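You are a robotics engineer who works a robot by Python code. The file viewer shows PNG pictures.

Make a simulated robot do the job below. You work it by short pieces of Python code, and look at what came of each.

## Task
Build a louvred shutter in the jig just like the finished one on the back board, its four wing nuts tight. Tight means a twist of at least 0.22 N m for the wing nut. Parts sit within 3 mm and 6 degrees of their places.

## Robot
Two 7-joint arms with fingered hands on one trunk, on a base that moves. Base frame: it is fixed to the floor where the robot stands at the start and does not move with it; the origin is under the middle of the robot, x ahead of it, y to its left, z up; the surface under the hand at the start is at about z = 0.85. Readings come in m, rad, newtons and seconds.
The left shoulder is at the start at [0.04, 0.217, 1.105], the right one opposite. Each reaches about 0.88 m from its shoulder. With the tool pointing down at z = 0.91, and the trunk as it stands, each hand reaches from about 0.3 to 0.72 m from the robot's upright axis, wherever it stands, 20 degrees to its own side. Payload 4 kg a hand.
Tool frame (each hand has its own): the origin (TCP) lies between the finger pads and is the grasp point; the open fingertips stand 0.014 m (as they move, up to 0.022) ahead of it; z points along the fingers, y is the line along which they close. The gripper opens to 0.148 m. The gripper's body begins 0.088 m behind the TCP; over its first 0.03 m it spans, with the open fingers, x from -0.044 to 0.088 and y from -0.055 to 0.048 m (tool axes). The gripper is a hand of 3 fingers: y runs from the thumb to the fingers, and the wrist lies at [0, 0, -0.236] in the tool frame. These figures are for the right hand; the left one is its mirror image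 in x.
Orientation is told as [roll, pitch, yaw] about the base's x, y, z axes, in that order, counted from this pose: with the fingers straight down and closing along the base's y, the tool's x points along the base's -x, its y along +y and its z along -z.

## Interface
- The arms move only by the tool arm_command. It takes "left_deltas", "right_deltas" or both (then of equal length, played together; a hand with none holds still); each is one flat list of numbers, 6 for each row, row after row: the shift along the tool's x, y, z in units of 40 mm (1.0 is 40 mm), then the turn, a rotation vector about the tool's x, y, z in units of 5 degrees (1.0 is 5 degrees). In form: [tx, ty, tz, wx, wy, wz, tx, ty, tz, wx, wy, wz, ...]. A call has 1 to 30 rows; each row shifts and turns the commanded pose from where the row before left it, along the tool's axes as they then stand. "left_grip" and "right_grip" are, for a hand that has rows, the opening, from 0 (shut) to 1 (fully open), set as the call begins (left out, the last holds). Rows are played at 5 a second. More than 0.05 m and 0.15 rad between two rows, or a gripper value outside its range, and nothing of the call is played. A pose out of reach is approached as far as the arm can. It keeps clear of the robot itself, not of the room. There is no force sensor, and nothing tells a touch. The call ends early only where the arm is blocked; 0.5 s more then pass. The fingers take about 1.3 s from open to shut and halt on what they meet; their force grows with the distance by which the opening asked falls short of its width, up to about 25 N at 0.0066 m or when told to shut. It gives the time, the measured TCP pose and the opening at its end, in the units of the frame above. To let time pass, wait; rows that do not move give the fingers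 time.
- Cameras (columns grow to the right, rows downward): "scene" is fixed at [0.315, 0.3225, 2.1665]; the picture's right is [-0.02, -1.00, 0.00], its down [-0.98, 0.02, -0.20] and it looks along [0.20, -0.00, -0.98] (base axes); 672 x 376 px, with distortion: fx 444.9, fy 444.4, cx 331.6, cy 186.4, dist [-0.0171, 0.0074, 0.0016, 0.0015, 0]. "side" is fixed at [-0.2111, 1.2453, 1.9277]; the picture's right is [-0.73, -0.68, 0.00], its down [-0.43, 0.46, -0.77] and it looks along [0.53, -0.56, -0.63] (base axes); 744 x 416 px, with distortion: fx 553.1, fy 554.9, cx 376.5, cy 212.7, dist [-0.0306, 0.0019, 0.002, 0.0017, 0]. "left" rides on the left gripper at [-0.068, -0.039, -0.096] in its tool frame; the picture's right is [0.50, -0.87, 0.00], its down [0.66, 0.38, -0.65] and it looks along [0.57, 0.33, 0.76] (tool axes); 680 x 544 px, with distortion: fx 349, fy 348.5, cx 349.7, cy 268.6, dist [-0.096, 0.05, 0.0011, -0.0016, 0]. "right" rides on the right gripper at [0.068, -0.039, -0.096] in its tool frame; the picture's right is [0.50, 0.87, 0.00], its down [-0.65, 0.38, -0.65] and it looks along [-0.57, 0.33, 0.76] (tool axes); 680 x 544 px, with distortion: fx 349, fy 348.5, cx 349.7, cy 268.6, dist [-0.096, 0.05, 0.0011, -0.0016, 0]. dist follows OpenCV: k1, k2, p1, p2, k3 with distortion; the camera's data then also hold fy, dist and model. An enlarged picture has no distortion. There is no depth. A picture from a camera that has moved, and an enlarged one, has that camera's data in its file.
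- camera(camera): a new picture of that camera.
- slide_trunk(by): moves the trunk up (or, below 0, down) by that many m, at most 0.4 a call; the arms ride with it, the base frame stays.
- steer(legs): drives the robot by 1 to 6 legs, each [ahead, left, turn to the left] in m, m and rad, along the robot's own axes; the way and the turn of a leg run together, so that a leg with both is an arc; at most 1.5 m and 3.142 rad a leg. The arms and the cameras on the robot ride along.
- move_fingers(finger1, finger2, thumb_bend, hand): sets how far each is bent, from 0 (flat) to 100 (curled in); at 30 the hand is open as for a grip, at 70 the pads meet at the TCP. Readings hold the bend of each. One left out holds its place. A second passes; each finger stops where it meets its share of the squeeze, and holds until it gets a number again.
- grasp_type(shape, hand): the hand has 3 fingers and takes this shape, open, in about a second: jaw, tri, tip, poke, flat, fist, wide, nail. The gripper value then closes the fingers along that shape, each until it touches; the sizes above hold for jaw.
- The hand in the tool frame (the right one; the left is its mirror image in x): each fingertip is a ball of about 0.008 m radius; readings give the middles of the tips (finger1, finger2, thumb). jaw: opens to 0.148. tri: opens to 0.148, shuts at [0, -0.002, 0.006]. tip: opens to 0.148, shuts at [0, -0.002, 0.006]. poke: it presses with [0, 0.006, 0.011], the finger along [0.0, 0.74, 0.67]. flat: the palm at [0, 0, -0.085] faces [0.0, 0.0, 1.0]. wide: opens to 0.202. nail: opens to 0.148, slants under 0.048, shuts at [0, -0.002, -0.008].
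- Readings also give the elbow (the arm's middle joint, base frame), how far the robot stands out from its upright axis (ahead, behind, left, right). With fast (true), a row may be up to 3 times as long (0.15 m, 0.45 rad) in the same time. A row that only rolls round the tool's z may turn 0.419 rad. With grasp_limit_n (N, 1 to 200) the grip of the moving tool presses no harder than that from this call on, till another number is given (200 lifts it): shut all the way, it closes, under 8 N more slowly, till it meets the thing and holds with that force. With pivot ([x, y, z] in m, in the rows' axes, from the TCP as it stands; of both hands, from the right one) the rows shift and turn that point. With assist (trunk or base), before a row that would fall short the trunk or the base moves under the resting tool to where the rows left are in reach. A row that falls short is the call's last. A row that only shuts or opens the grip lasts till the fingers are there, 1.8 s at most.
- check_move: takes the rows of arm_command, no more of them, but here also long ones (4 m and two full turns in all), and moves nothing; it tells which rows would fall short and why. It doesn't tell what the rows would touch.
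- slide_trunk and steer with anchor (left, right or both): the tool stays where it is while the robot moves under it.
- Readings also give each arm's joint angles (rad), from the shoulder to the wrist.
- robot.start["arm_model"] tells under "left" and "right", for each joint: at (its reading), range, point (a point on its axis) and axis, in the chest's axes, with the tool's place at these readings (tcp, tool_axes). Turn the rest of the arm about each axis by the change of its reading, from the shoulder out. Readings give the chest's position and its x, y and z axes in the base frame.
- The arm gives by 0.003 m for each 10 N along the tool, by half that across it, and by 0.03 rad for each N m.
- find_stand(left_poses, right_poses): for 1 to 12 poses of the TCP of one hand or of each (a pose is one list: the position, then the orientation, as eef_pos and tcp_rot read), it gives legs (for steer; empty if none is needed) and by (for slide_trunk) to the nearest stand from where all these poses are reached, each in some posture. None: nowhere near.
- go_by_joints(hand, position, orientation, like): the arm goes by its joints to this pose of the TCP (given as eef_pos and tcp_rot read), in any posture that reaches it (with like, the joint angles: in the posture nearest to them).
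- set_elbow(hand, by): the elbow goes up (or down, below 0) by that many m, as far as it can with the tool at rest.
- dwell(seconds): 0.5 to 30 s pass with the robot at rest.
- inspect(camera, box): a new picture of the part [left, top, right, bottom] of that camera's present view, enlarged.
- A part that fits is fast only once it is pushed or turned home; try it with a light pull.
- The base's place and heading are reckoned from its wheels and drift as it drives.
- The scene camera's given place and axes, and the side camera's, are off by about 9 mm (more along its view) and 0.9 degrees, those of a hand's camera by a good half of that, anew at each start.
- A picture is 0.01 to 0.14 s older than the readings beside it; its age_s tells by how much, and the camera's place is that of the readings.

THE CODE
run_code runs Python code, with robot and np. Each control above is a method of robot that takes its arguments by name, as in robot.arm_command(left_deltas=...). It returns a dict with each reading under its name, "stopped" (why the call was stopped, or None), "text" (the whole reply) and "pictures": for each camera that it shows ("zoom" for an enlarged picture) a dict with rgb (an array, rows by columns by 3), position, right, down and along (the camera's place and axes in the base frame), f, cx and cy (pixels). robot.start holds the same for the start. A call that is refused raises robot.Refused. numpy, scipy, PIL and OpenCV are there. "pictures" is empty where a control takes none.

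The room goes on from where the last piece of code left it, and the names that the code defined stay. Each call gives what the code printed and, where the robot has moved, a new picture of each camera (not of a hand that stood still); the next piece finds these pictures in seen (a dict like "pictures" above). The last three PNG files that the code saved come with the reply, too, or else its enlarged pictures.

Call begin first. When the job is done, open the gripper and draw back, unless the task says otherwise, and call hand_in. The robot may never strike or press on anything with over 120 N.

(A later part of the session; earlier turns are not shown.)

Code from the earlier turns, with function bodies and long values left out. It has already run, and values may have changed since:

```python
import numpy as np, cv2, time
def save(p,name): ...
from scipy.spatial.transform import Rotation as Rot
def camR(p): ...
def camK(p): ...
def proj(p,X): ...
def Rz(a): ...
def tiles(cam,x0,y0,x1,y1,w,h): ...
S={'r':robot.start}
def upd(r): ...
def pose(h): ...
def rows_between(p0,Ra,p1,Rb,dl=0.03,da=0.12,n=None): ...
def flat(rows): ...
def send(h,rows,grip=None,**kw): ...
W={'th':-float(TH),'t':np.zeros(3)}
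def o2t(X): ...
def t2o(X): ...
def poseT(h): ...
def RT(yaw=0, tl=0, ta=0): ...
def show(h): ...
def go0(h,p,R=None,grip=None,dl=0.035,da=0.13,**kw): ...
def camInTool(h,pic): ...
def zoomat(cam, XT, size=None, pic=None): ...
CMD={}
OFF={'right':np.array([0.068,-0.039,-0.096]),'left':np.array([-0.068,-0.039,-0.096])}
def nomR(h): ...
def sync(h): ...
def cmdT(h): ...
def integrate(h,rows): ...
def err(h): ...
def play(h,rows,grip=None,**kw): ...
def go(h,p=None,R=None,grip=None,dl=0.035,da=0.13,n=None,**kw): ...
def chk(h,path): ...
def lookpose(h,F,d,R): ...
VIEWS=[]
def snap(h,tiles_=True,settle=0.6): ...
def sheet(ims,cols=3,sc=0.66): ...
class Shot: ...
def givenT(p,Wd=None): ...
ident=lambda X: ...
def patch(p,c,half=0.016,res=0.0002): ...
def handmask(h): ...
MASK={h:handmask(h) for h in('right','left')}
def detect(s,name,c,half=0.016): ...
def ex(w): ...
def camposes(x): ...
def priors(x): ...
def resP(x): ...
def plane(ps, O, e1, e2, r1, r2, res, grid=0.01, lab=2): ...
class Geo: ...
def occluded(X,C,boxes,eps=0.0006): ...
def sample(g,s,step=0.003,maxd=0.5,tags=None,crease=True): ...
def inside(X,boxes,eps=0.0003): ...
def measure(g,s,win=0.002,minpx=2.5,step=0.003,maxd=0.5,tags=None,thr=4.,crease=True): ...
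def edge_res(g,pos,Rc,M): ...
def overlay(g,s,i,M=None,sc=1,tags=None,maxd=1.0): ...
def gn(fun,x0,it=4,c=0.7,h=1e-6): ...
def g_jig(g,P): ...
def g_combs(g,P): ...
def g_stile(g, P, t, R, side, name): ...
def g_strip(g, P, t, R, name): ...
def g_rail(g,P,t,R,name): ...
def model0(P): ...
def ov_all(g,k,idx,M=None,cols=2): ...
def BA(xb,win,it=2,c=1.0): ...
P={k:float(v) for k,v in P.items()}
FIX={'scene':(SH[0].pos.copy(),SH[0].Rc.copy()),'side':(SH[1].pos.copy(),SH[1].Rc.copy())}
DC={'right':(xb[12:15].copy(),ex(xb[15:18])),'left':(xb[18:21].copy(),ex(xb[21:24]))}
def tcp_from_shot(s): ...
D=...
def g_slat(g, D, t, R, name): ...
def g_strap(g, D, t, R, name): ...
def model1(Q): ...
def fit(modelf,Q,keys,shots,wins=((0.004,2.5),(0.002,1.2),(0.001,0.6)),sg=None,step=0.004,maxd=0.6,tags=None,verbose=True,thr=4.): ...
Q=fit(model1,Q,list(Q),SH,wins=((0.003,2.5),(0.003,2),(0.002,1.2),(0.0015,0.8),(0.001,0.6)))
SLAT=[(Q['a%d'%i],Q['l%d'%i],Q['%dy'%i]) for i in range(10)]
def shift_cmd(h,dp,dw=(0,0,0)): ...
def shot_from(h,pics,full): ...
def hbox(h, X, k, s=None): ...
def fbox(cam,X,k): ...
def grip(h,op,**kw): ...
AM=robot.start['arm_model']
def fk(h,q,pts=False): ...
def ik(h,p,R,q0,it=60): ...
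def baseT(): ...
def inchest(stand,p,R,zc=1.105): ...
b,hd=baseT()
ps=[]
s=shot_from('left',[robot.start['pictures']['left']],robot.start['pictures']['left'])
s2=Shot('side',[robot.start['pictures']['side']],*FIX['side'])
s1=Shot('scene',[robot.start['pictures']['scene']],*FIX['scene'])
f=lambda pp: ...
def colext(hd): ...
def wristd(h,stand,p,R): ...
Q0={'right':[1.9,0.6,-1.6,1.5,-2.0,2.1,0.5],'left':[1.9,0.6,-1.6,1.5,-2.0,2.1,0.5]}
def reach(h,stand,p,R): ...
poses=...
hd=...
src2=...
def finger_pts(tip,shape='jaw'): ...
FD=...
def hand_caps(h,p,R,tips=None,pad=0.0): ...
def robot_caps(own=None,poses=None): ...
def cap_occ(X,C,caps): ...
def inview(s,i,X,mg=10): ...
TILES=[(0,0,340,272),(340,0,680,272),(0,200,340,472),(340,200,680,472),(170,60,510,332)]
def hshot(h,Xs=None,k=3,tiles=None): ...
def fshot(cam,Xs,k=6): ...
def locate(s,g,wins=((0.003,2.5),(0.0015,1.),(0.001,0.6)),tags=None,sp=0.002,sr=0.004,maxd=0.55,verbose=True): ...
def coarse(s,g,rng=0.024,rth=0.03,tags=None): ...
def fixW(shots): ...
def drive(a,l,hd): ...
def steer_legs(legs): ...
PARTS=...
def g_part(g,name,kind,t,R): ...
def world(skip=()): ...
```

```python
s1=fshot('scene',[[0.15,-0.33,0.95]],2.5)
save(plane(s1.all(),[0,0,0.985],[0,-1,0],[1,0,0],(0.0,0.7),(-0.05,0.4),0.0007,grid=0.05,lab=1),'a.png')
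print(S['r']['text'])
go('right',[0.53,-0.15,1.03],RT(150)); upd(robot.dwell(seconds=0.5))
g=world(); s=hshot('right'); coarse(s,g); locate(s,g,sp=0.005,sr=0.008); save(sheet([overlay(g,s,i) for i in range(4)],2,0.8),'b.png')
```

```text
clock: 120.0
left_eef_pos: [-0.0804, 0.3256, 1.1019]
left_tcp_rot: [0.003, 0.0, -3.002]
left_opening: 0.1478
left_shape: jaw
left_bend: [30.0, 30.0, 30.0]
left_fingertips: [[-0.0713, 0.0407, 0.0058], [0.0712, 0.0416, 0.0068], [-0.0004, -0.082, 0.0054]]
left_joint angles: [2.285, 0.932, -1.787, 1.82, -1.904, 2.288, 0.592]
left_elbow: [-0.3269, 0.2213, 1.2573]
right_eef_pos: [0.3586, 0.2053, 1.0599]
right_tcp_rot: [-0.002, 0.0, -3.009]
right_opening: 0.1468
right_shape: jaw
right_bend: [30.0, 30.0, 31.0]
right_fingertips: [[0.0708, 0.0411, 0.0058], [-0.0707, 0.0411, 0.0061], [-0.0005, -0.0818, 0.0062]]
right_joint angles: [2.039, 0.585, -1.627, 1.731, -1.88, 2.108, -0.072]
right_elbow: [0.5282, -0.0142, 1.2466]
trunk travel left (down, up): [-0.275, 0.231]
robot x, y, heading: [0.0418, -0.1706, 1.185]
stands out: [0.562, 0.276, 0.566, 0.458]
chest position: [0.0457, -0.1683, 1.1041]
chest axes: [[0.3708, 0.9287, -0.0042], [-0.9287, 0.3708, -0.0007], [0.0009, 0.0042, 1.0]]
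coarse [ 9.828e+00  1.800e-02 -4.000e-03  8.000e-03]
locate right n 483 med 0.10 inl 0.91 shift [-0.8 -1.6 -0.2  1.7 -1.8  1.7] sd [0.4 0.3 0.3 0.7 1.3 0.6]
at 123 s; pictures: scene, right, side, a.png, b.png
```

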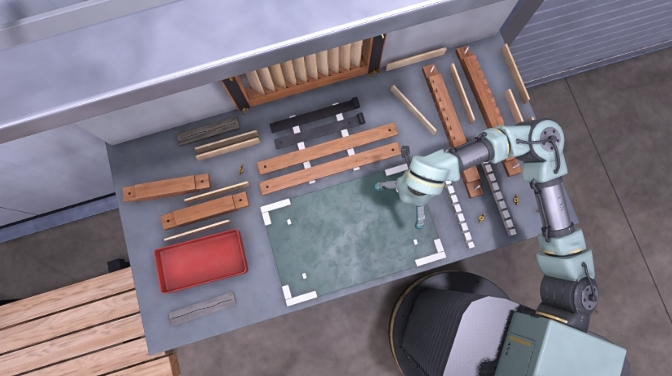

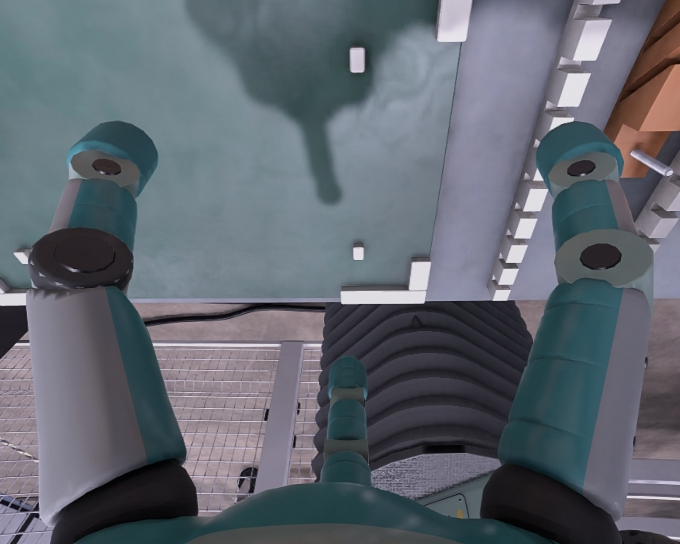

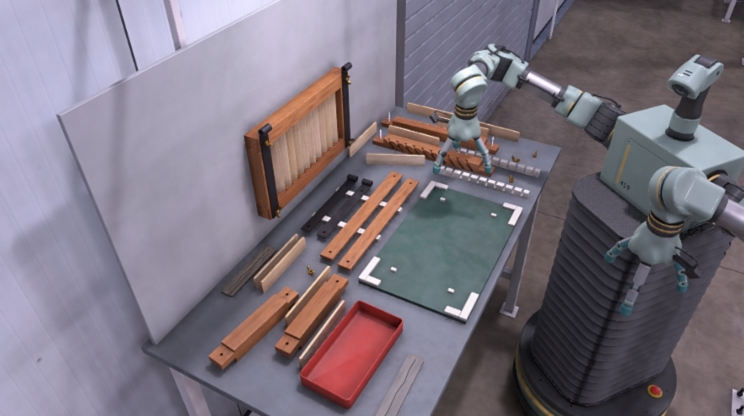

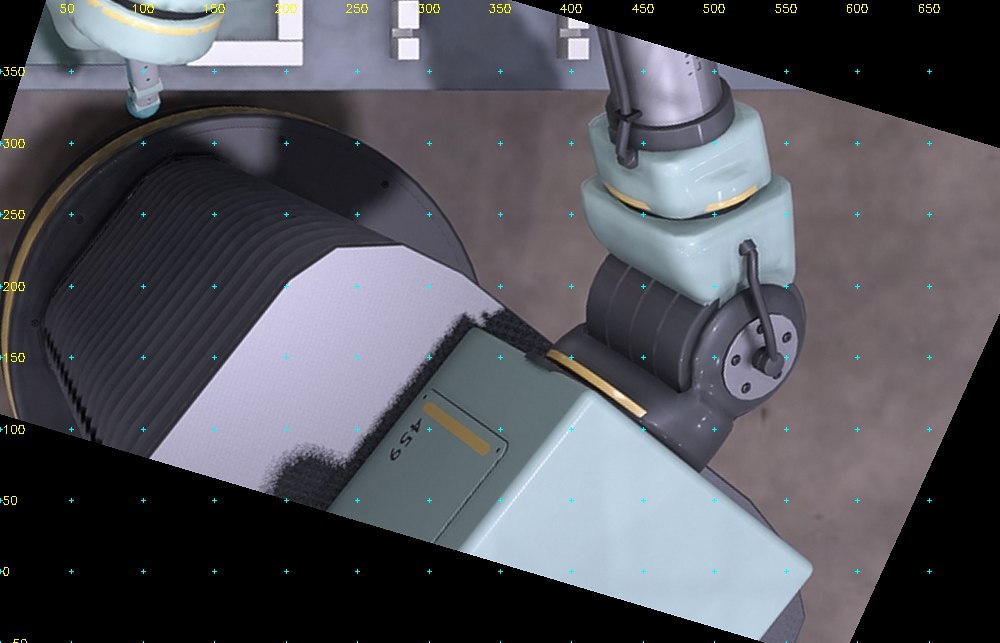

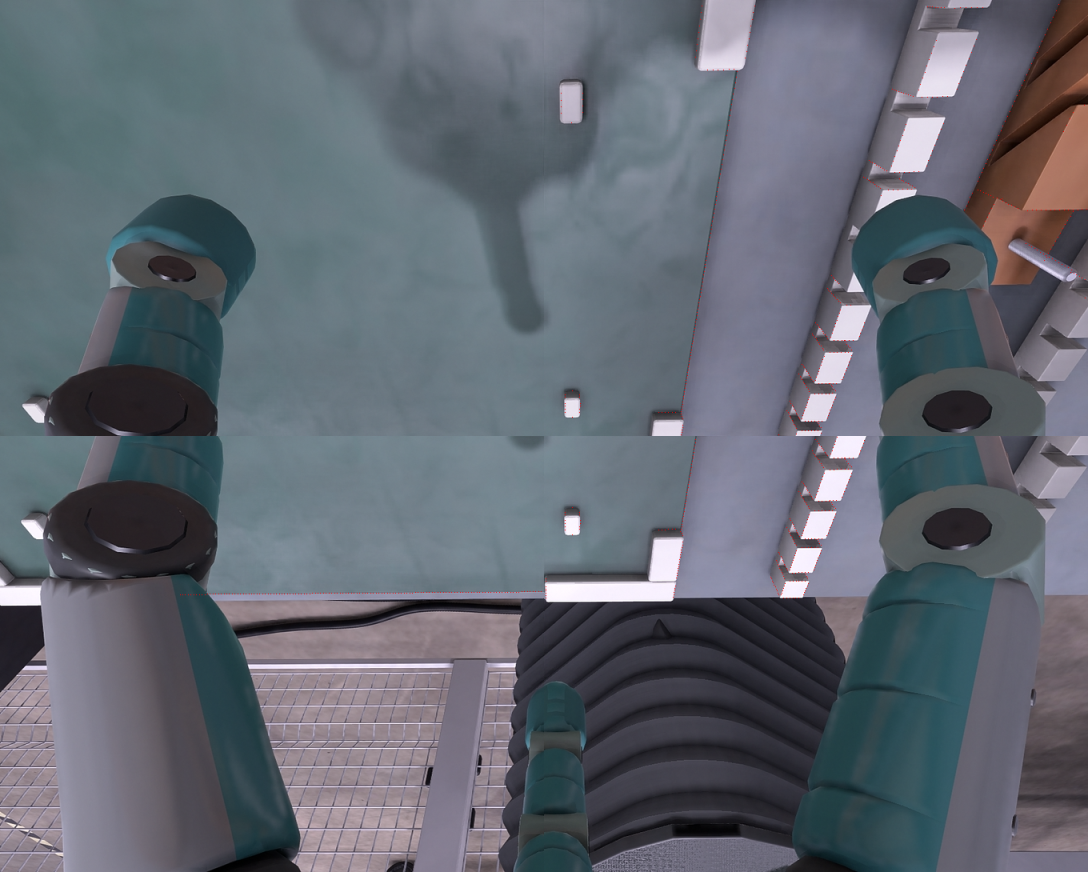

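```python
fixW([s]); print(baseT())
drive(0.062,-0.34,52)
def relocate(h,views,coarse_=True):
    ss=[]; es=[]
    for k,(p,R) in enumerate(views):
        if p is not None: go(h,p,R)
        upd(robot.dwell(seconds=0.5)); g=world(); s=hshot(h)
        if k==0 and coarse_: coarse(s,g)
        locate(s,g,sp=0.004,sr=0.008 if k==0 else 0.004); s.cmd=CMD[h]; ss.append(s); fixW(ss)
    for s in ss:
        p,R=tcp_from_shot(s); es.append(np.r_[p-o2t(s.cmd[0]),Rot.from_matrix(R@(Rz(W['th'])@s.cmd[1]).T).as_rotvec()]); print(' true-cmd',np.round(es[-1]*1000,1))
    e=np.mean(es,0); 
    Rb=Rz(-W['th']); p,R=CMD[h]; CMD[h]=(p+Rb@e[:3],ex(Rb@e[3:])@R)
    return ss
ss=relocate('right',[([0.53,-0.2,1.02],RT(170)),([0.6,-0.33,1.02],RT(120)),([0.66,-0.39,1.02],RT(180))]); show('right'); print(baseT())
```

```text
W -0.2864 [ 0.0085 -0.1551  0.0002] dz -0.0002
(array([ 0.0004051 , -0.33058366]), 0.8986417631823105)
base [ 0.063 -0.34 ] 52.5 [array([  3.7,  -8.3,  -0.9,   1.2,  -1.9, -10. ]), array([ 0.1, -5.6,  1.5, -0.9,  1.1, -1.3])]
!! off by [ 2.1 -8.   0.4] [ 0.3 -0.7 -0.8]
[]
coarse [ 9.778e+00 -0.000e+00  0.000e+00 -2.000e-03]
locate right n 713 med 0.11 inl 0.93 shift [ 0.2 -0.9 -0.3  0.6  0.3 -0.4] sd [0.3 0.2 0.2 0.7 1.  0.5]
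W -0.2867 [ 0.0087 -0.1538  0.0002] dz -0.0003
!! off by [ 3.2 -8.4 -1.2] [ 0.  -0.2 -0.6]
[]
locate right n 1017 med 0.11 inl 0.96 shift [ 0.5 -1.8  0.3  1.  -0.2 -2.1] sd [0.2 0.2 0.1 0.7 0.6 0.3]
W -0.2878 [ 0.0091 -0.1541  0.0002] dz -0.0
!! off by [ 2.2 -8.9  0.3] [ 0.2 -0.1 -0.6]
[]
locate right n 1378 med 0.09 inl 0.99 shift [-0.2 -0.3  0.2 -0.6 -1.4 -0.4] sd [0.2 0.2 0.1 0.5 0.7 0.3]
W -0.2879 [ 0.0091 -0.1541  0.0002] dz 0.0
 true-cmd [  1.8  -7.3   0.6   2.4  -7.8 -13.3]
 true-cmd [ 2.3 -9.4  0.1  2.4 -1.6 -9.3]
 true-cmd [  0.8  -7.8   0.7   3.   -1.5 -10. ]
right [ 0.6621 -0.399   1.0203] [-2.3000e-01  1.1000e-01  1.7941e+02] q [2.417, 1.524, -1.929, 1.902, -2.512, 2.698, -1.379] op 0.1468
(array([ 0.06320178, -0.33864861]), 0.9151116311351501)
at 133 s; pictures: scene, right, left, side, 373_zoom.png, 374_zoom.png, 375_zoom.png
```

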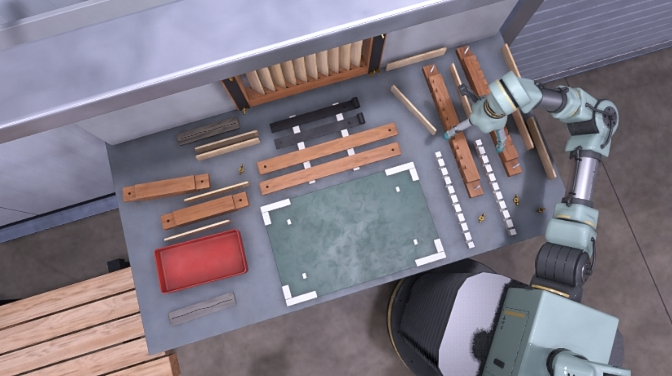

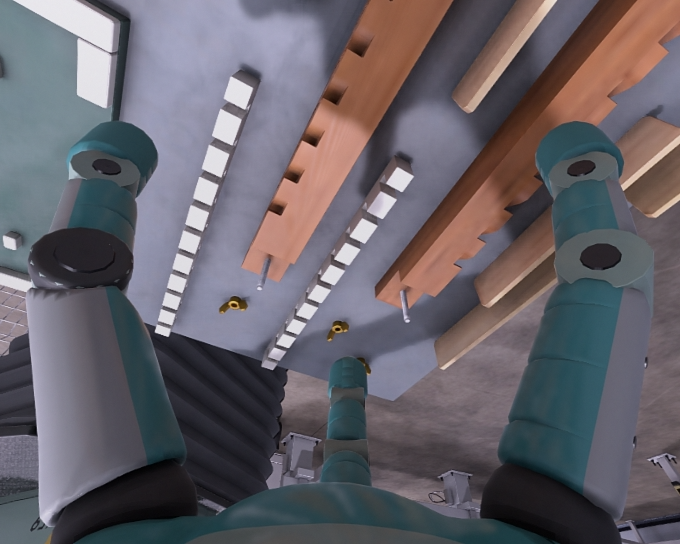

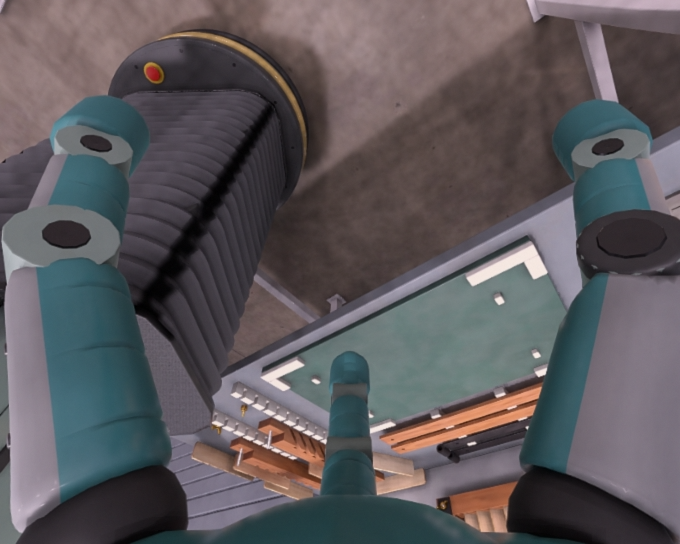

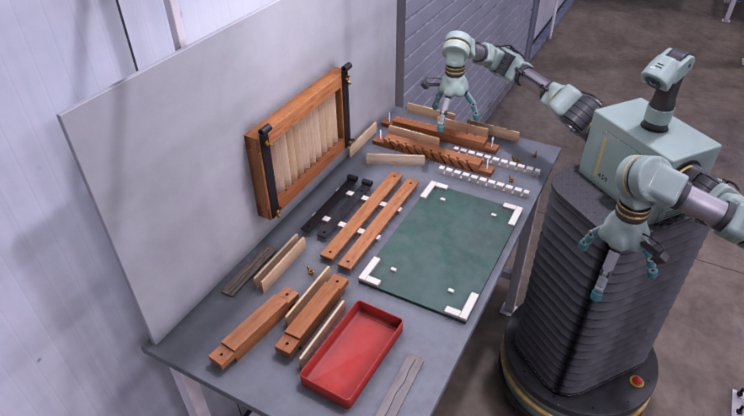

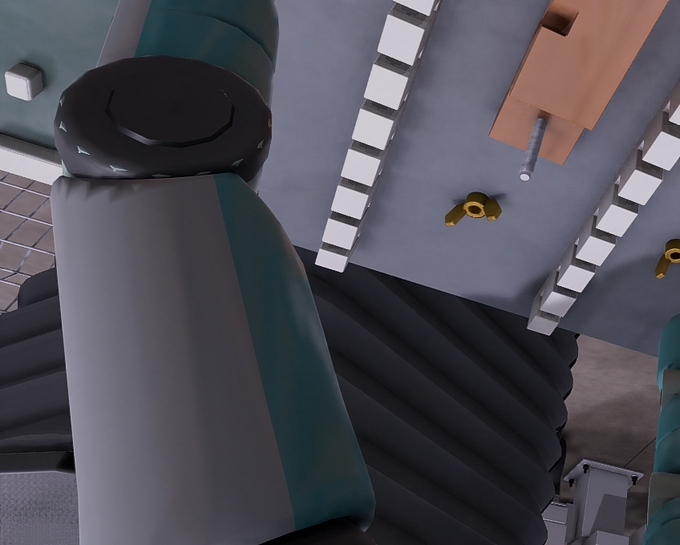

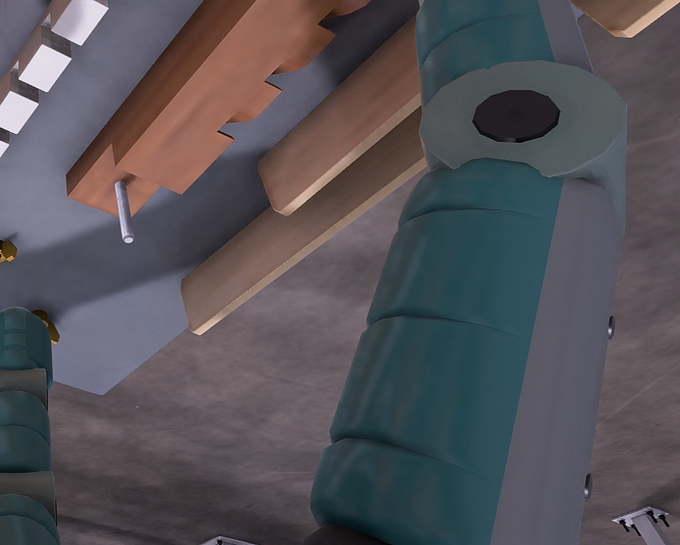

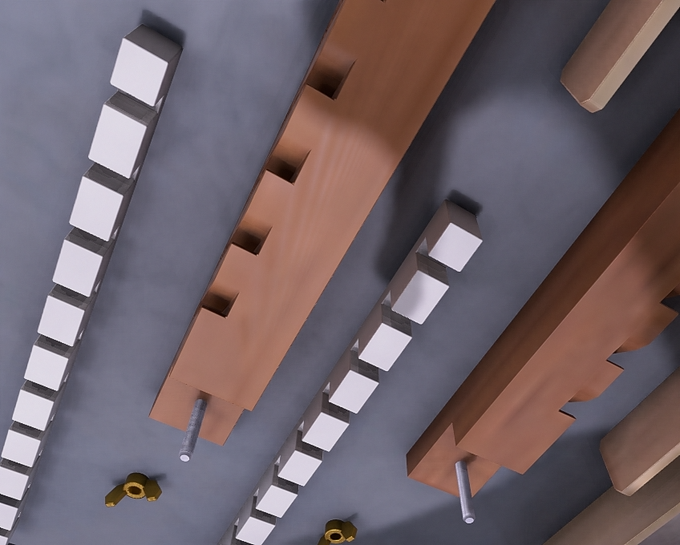

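```python
_steer=steer_legs
def steer_legs(legs):
    r=upd(robot.steer(legs=legs)); r=upd(robot.dwell(seconds=0.5))
    for h in ('left','right'): sync(h)
    b,hd=baseT(); print('base',np.round(b,3),round(np.degrees(hd),1)); return r
def true_up(h,skip=(),verbose=True,settle=0.5,tags=None):
    if settle: upd(robot.dwell(seconds=settle))
    g=world(skip); s=hshot(h); locate(s,g,sp=0.0012,sr=0.002,verbose=False,tags=tags)
    p,R=tcp_from_shot(s); pc,Rc=cmdT(h); e=np.r_[p-pc,Rot.from_matrix(R@Rc.T).as_rotvec()]
    if verbose: print('true-cmd',np.round(e*1000,1),'n %d med %.2f inl %.2f'%getattr(s,'q',(0,9,0)),'sd',np.round(getattr(s,'sd',np.ones(6))*1000,1))
    Rb=Rz(-W['th']); CMD[h]=(t2o(p),Rb@R); return s
def turn(h,deg,p=None):
    # turn about the vertical, while moving to p
    p0,Ra=cmdT(h); p=p0 if p is None else np.array(p,float); n=int(np.ceil(abs(deg)/80)); rows=[]
    for i in range(n):
        rows+=rows_between(p0+(p-p0)*i/n,Rz(np.radians(deg*i/n))@Ra,p0+(p-p0)*(i+1)/n,Rz(np.radians(deg*(i+1)/n))@Ra,0.03,0.14)
    return play(h,rows)
def ycen(w): return -(w+0.016)/1.5/4     # tool y of the middle of a bar of width w held in the jaw
def opening_for(w,clear): return 2*((w+0.016+2*clear)/1.5-0.008)
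sync('left')
k,t,R=PARTS['A']; Rg=R@RT(0); pg=t+[0,0,0.0216+0.006]-Rg[:,1]*ycen(0.04); print(pg)
print(chk('right',[(pg+[0,0,0.1],RT(100)),(pg+[0,0,0.1],Rg),(pg,Rg),(pg+[0,0,0.14],Rg),([0.6,-0.25,1.02],RT(90)),([0.58,-0.2,1.02],RT(180)),([0.5,-0.1,1.02],RT(270)),([0.39,0,0.89],RT(270))]))
grip('right',0.07); turn('right',-180,pg+[0,0,0.1]); go('right',pg+[0,0,0.05],Rg); s=true_up('right'); go('right',pg+[0,0,0.05],Rg); show('right')
save(sheet([s.full['rgb'],fshot('side',[pg],5).pics[0]['rgb']],2,1),'a.png')
```

```text
[ 0.71442016 -0.38081427  0.8776    ]
every row is in reach
right fingertips at the last pose, as now bent (base frame): [[0.339, 0.335, 0.883], [0.38, 0.199, 0.883], [0.242, 0.231, 0.883]]
true-cmd [-2.4 -1.6 -0.2 -1.3  2.4 -0. ] n 540 med 0.21 inl 0.87 sd [0.1 0.1 0.1 0.5 0.4 0.4]
right [ 0.7165 -0.3808  0.928 ] [-0.    0.06 -0.11] q [1.78, 1.506, -1.616, 1.761, -2.269, 2.145, 1.998] op 0.0703
at 143 s; pictures: scene, right, side, a.png
```

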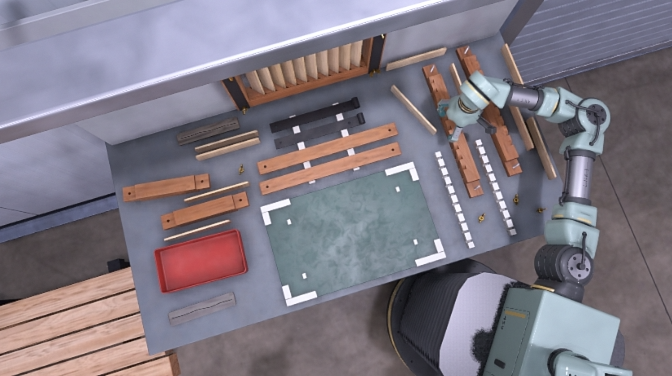

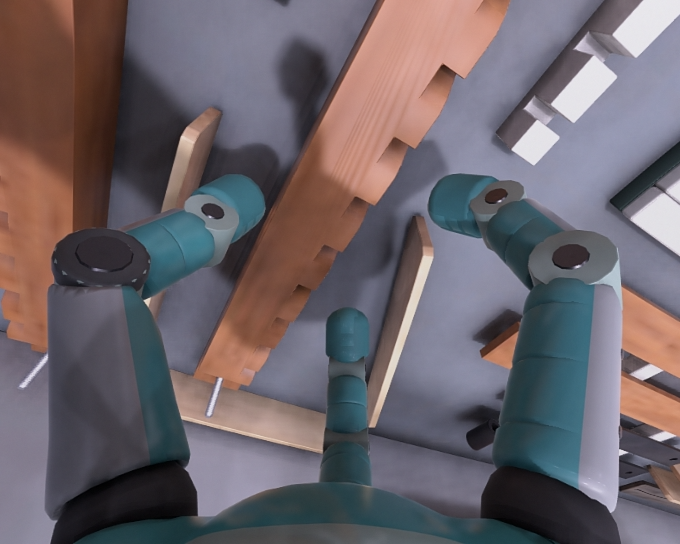

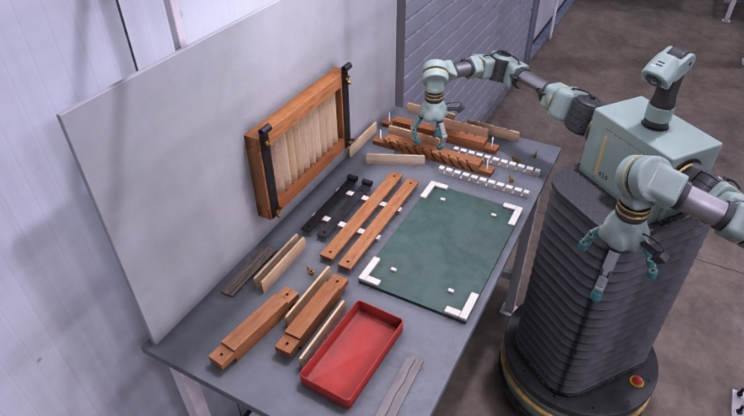

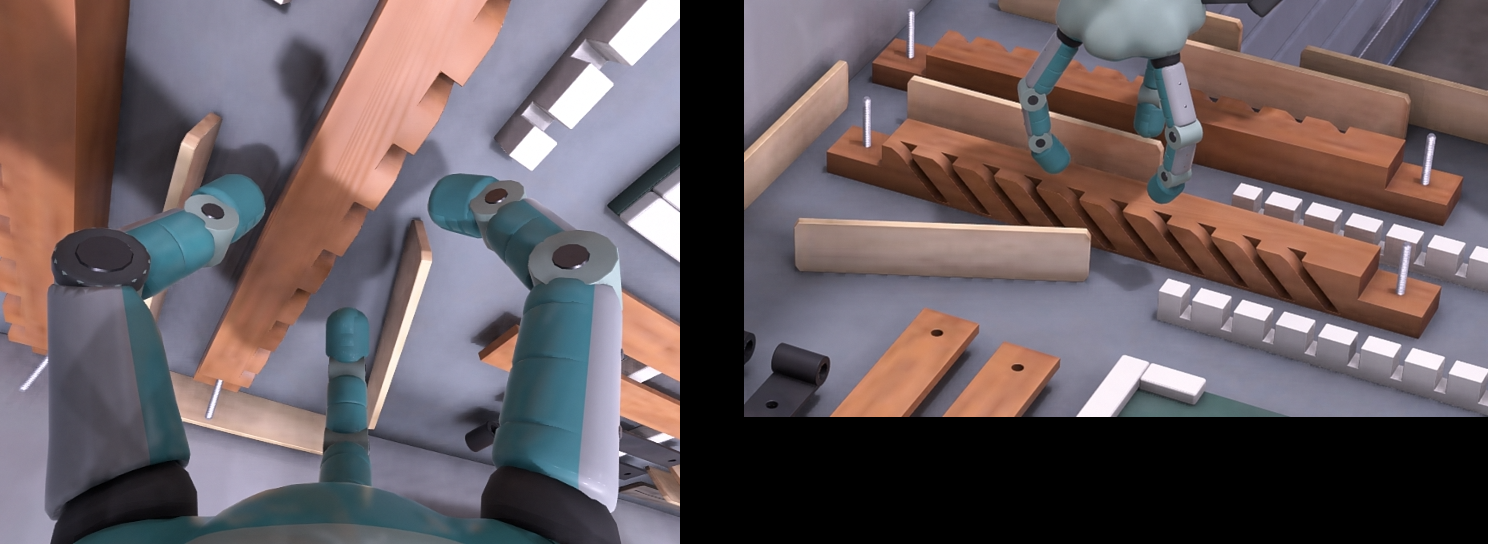

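```python
go('right',pg+[0,0,0.02],Rg,dl=0.012); s=true_up('right'); go('right',pg,Rg,dl=0.008); s=true_up('right'); go('right',pg,Rg)
im0=s.full['rgb']
r=grip('right',0.0); r=upd(robot.dwell(seconds=0.5)); print(r['right_opening'],r['right_fingertips'],r['right_bend'])
s=true_up('right',skip=('A',))
save(sheet([im0,s.full['rgb']],2,1),'a.png')
```

```text
true-cmd [ 0.  -0.4  1.  -2.3  2.6  0. ] n 444 med 0.27 inl 0.82 sd [0.1 0.1 0.1 0.6 0.4 0.4]
true-cmd [ 0.6  0.6 -1.  -1.7  3.1  0.1] n 302 med 0.29 inl 0.75 sd [0.1 0.1 0.1 0.7 0.5 0.5]
0.0483 [[0.0249, 0.0144, 0.005], [-0.0184, 0.0125, 0.0061], [0.0, -0.0369, 0.0057]] [59.0, 62.0, 54.0]
true-cmd [ 0.4 -0.4 -0.6  3.3 -6.2 -4.4] n 356 med 0.18 inl 0.90 sd [0.1 0.1 0.1 0.4 0.5 0.5]
at 149 s; pictures: scene, right, side, a.png
```

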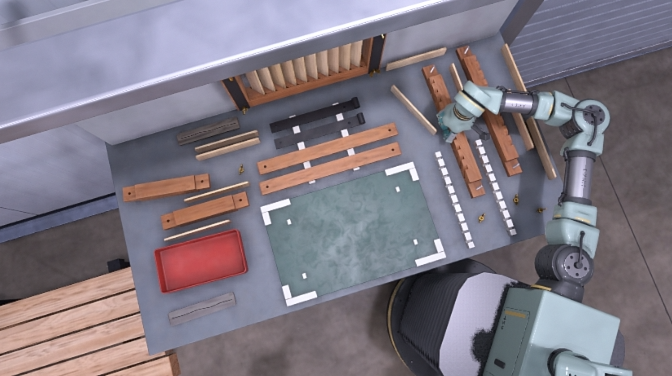

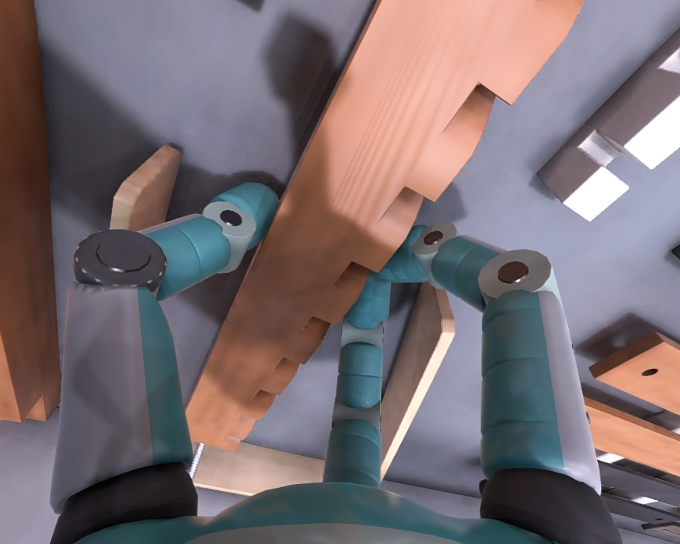

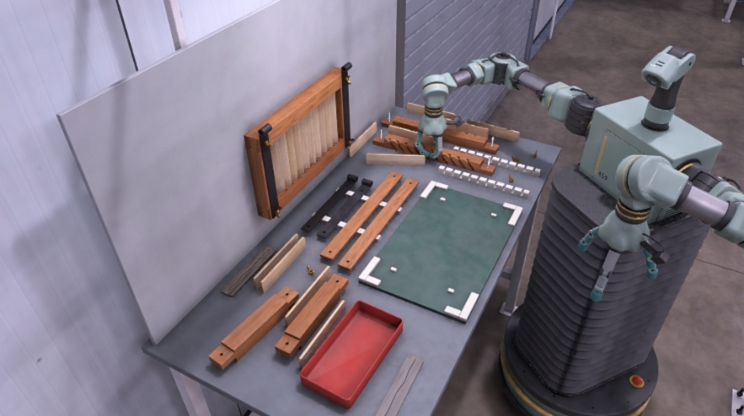

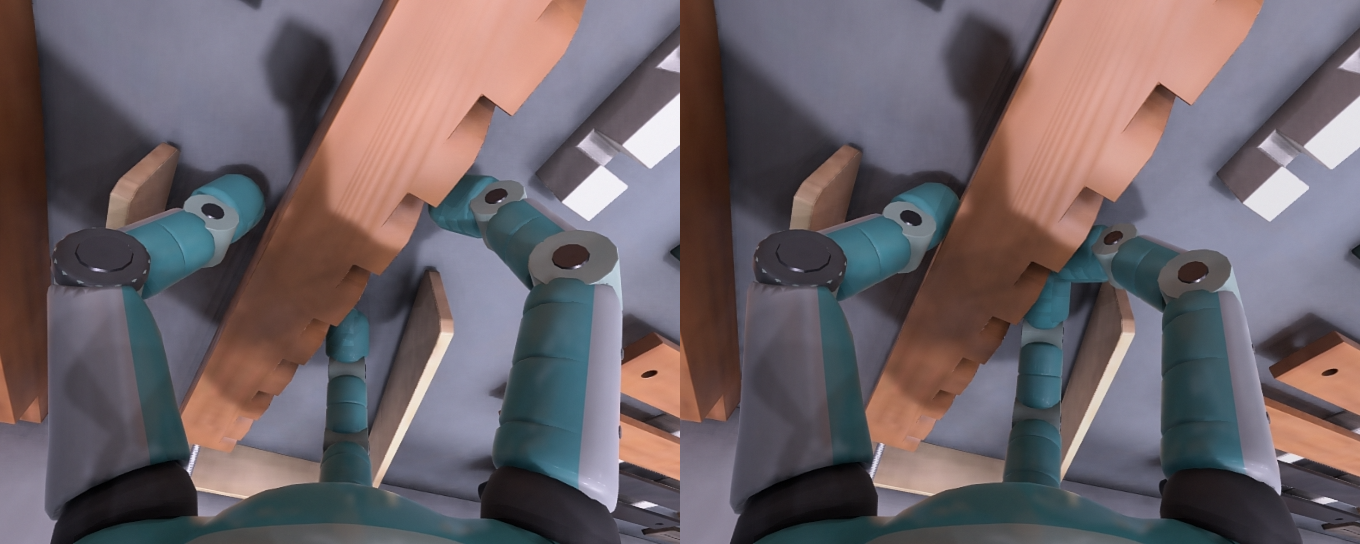

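```python
HELD={}
def attach(h,name):
    p,R=cmdT(h); k,t,Rp=PARTS[name]; HELD[h]=(name,R.T@(t-p),R.T@Rp)
def held_pose(h):
    p,R=cmdT(h); name,t,Rp=HELD[h]; PARTS[name]=(PARTS[name][0],p+R@t,R@Rp); return PARTS[name][1:]
def ang(R): return np.round(Rot.from_matrix(R).as_euler('xyz',degrees=True),2)
def fit_part(name,shots,free='xyzuvw',wins=((0.005,3),(0.003,1.5),(0.0015,0.8),(0.001,0.6)),sp=0.005,sr=0.05,verbose=True,step=0.003,thr=4.,apply=True):
    kind,t0,R0_=PARTS[name]; gs=world(skip=(name,))
    def mf(q):
        g=Geo(); g.boxes+=gs.boxes
        g_part(g,name,kind,t0+[q['x'],q['y'],q['z']],ex([q['u'],q['v'],q['w']])@R0_); return g.done()
    q=fit(mf,dict.fromkeys('xyzuvw',0.),list(free),shots,wins,sg=dict(x=sp,y=sp,z=sp,u=sr,v=sr,w=sr),step=step,maxd=0.7,verbose=False,thr=thr)
    t=t0+[q['x'],q['y'],q['z']]; R=ex([q['u'],q['v'],q['w']])@R0_
    if apply: PARTS[name]=(kind,t,R)
    if verbose: print(name,'at',np.round(t,4),ang(R),'moved',np.round([q[k]*1000 for k in 'xyzuvw'],1),'sd',np.round([q['_sd'][k]*1000 for k in free],1),'n',[0 if M is None else len(M['e']) for M in q['_Ms']],'med %.2f'%q['_med'])
    q['g']=mf(q); q['t'],q['R']=t,R; return q
def ends(name,L=None):
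    k,t,R=PARTS[name]; L=L or {'stile':0.17,'strip':0.18,'rail':0.09,'strap':0.1,'slat':0.07}[k.rstrip('+-')]; return [t+R[:,0]*L,t-R[:,0]*L]
def views_img(q,shots,sc=0.7,cols=3,pick=None):
    ims=[overlay(q['g'],s,i) for s in shots for i in range(len(s.pics))]
    return sheet(ims if pick is None else [ims[i] for i in pick],cols,sc)
attach('right','A')
p,R=cmdT('right'); go('right',p+[0,0,0.02],dl=0.005); go('right',p+[0,0,0.06],dl=0.01); r=upd(robot.dwell(seconds=0.5)); print(r['right_opening'],r['right_fingertips'])
held_pose('right'); s=true_up('right',skip=('A',))
shots=[fshot('scene',ends('A'),5),fshot('side',ends('A'),5)]
q=fit_part('A',shots+[s]); save(views_img(q,shots+[s]),'a.png')
```

```text
0.0433 [[0.0124, 0.0105, 0.0018], [-0.0038, 0.0088, 0.0009], [-0.0001, -0.0391, 0.0067]]
true-cmd [-1.2  0.3  0.5  3.5 -1.6  3.7] n 548 med 0.13 inl 0.89 sd [0.2 0.1 0.1 0.5 0.5 0.5]
A at [ 0.7115 -0.3894  0.911 ] [-3.16 -0.76  1.29] moved [ -2.9   0.7   1.  -55.  -13.9  22.4] sd [0.1 0.2 0.2 5.4 1.3 1.2] n [142, 330, 19] med 0.56
at 153 s; pictures: scene, right, side, a.png
```

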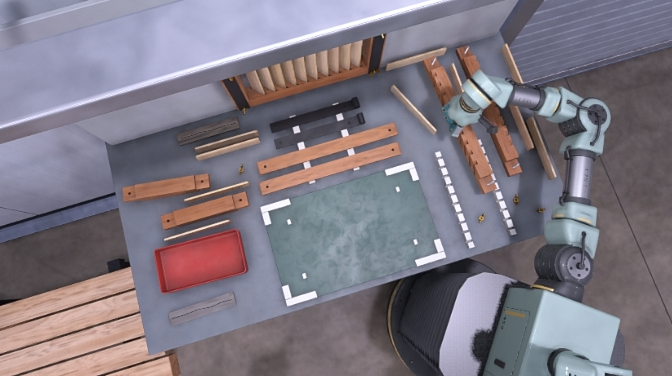

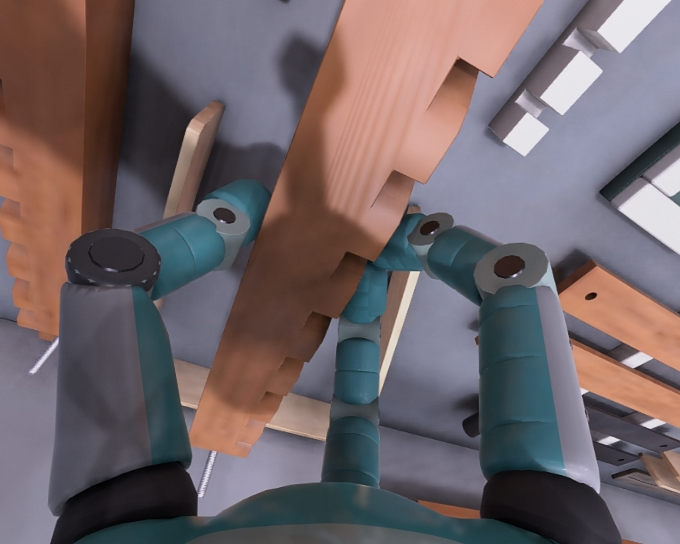

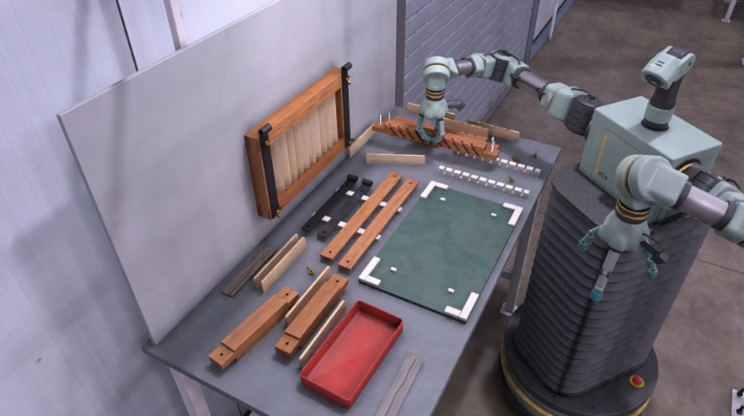

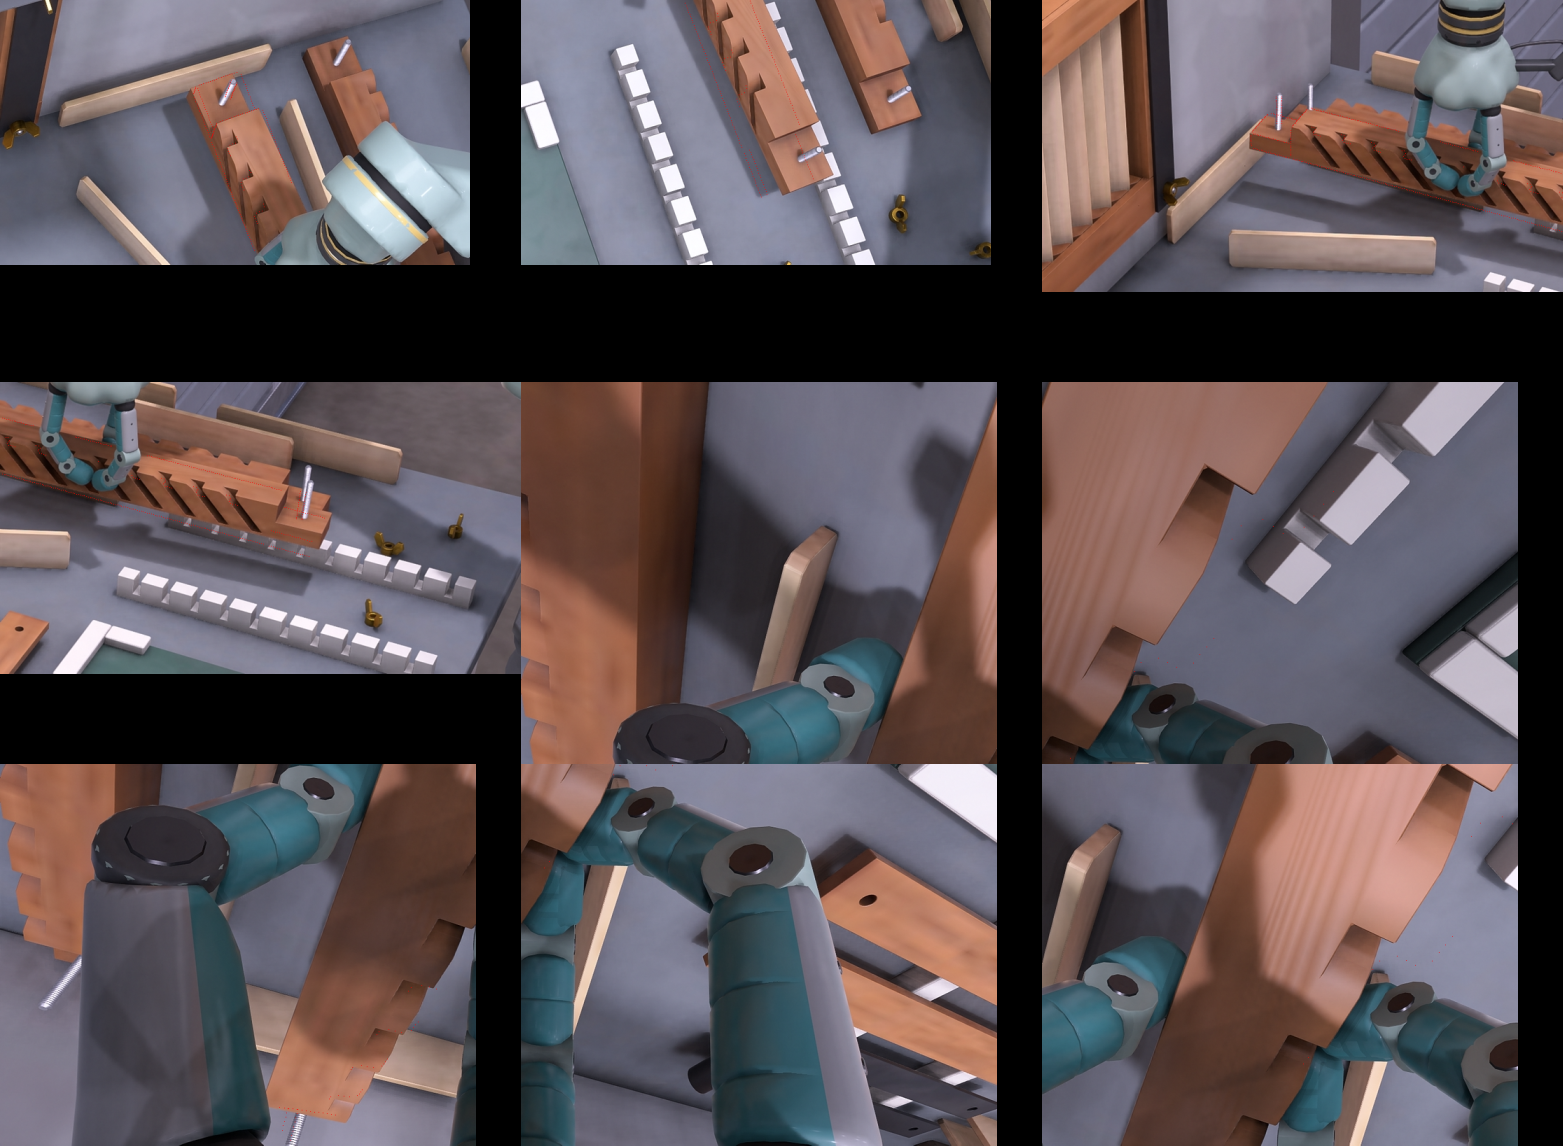

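```python
from scipy.optimize import minimize
def grad_imgs(s,sig):
    key='G%g'%sig
    if not hasattr(s,key):
        out=[]
        for p in s.pics:
            im=cv2.GaussianBlur(p['rgb'].astype(np.float32),(0,0),sig); out.append((cv2.Sobel(im,-1,1,0)/8*sig,cv2.Sobel(im,-1,0,1)/8*sig))
        setattr(s,key,out)
    return getattr(s,key)
def search_part(name,shots,grid,about=None,sig=2.5):
    # grid: dict of ranges for x y z u v w ; coarse search on edge strength
    import itertools
    kind,t0,R0_=PARTS[name]; g=Geo(); g_part(g,name,kind,t0,R0_); g.done(); about=t0 if about is None else about; data=[]
    for s in shots:
        e,t,sg,X,N,T=sample(g,s,0.006,1.0)
        for i in range(len(s.pics)):
            ok=inview(s,i,X,15)
            if ok.sum()>3:
                p=s.pic(i); tv=proj(p,X[ok]+T[ok]*1e-4)-proj(p,X[ok]); tv/=np.linalg.norm(tv,axis=1,keepdims=True); K,_=camK(p)
                data.append((s.pos,s.Rc,K,X[ok]-about,tv,grad_imgs(s,sig)[i]))
    best=(-1,); ks='xyzuvw'
    for c in itertools.product(*[grid.get(k,[0]) for k in ks]):
        Rr=ex(c[3:]); tot=0;n=0
        for pos,Rc,K,X,tv,(gx,gy) in data:
            Xc=(X@Rr.T+about+c[:3]-pos)@Rc; u=np.clip((Xc[:,0]/Xc[:,2]*K[0,0]+K[0,2]+.5).astype(int),0,gx.shape[1]-1); v=np.clip((Xc[:,1]/Xc[:,2]*K[1,1]+K[1,2]+.5).astype(int),0,gx.shape[0]-1)
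            tot+=np.minimum(np.linalg.norm(-gx[v,u]*tv[:,1:]+gy[v,u]*tv[:,:1],axis=1),20).sum(); n+=len(u)
        if tot/n>best[0]: best=(tot/n,np.array(c))
    c=best[1]; PARTS[name]=(kind,ex(c[3:])@(t0-about)+about+c[:3],ex(c[3:])@R0_); print('search',round(best[0],1),np.round(c*1000,1))
rg=lambda a,st: np.arange(-a,a+1e-9,st)
held_pose('right'); s=hshot('right'); locate(s,world(('A',)),verbose=False); shots=[fshot('scene',ends('A'),4),fshot('side',ends('A'),4)]
t=time.time(); search_part('A',shots,dict(x=rg(.004,.002),y=rg(.004,.002),z=rg(.004,.002),v=rg(.08,.01),w=np.arange(0,.14,.01)),about=PARTS['A'][1]+[0,0,.02]); print(time.time()-t)
q=fit_part('A',shots+[s],sr=0.1); save(views_img(q,shots+[s],1,2,[0,1,2,3,6,8]),'a.png'); print(S['r']['right_fingertips'])
```

```text
search 17.4 [ -2.  -4.   0.   0. -20.  80.]
12.659114599227905
A at [ 0.7114 -0.3941  0.9103] [ 1.74 -1.49  4.66] moved [-0.3 -0.3 -0.2 28.  -2.  -1.4] sd [0.1 0.1 0.1 2.7 0.5 0.3] n [331, 387, 130] med 0.18
[[0.0132, 0.0098, 0.0017], [-0.0038, 0.0088, 0.0009], [-0.0001, -0.0391, 0.0067]]
at 153 s; pictures: a.png
```

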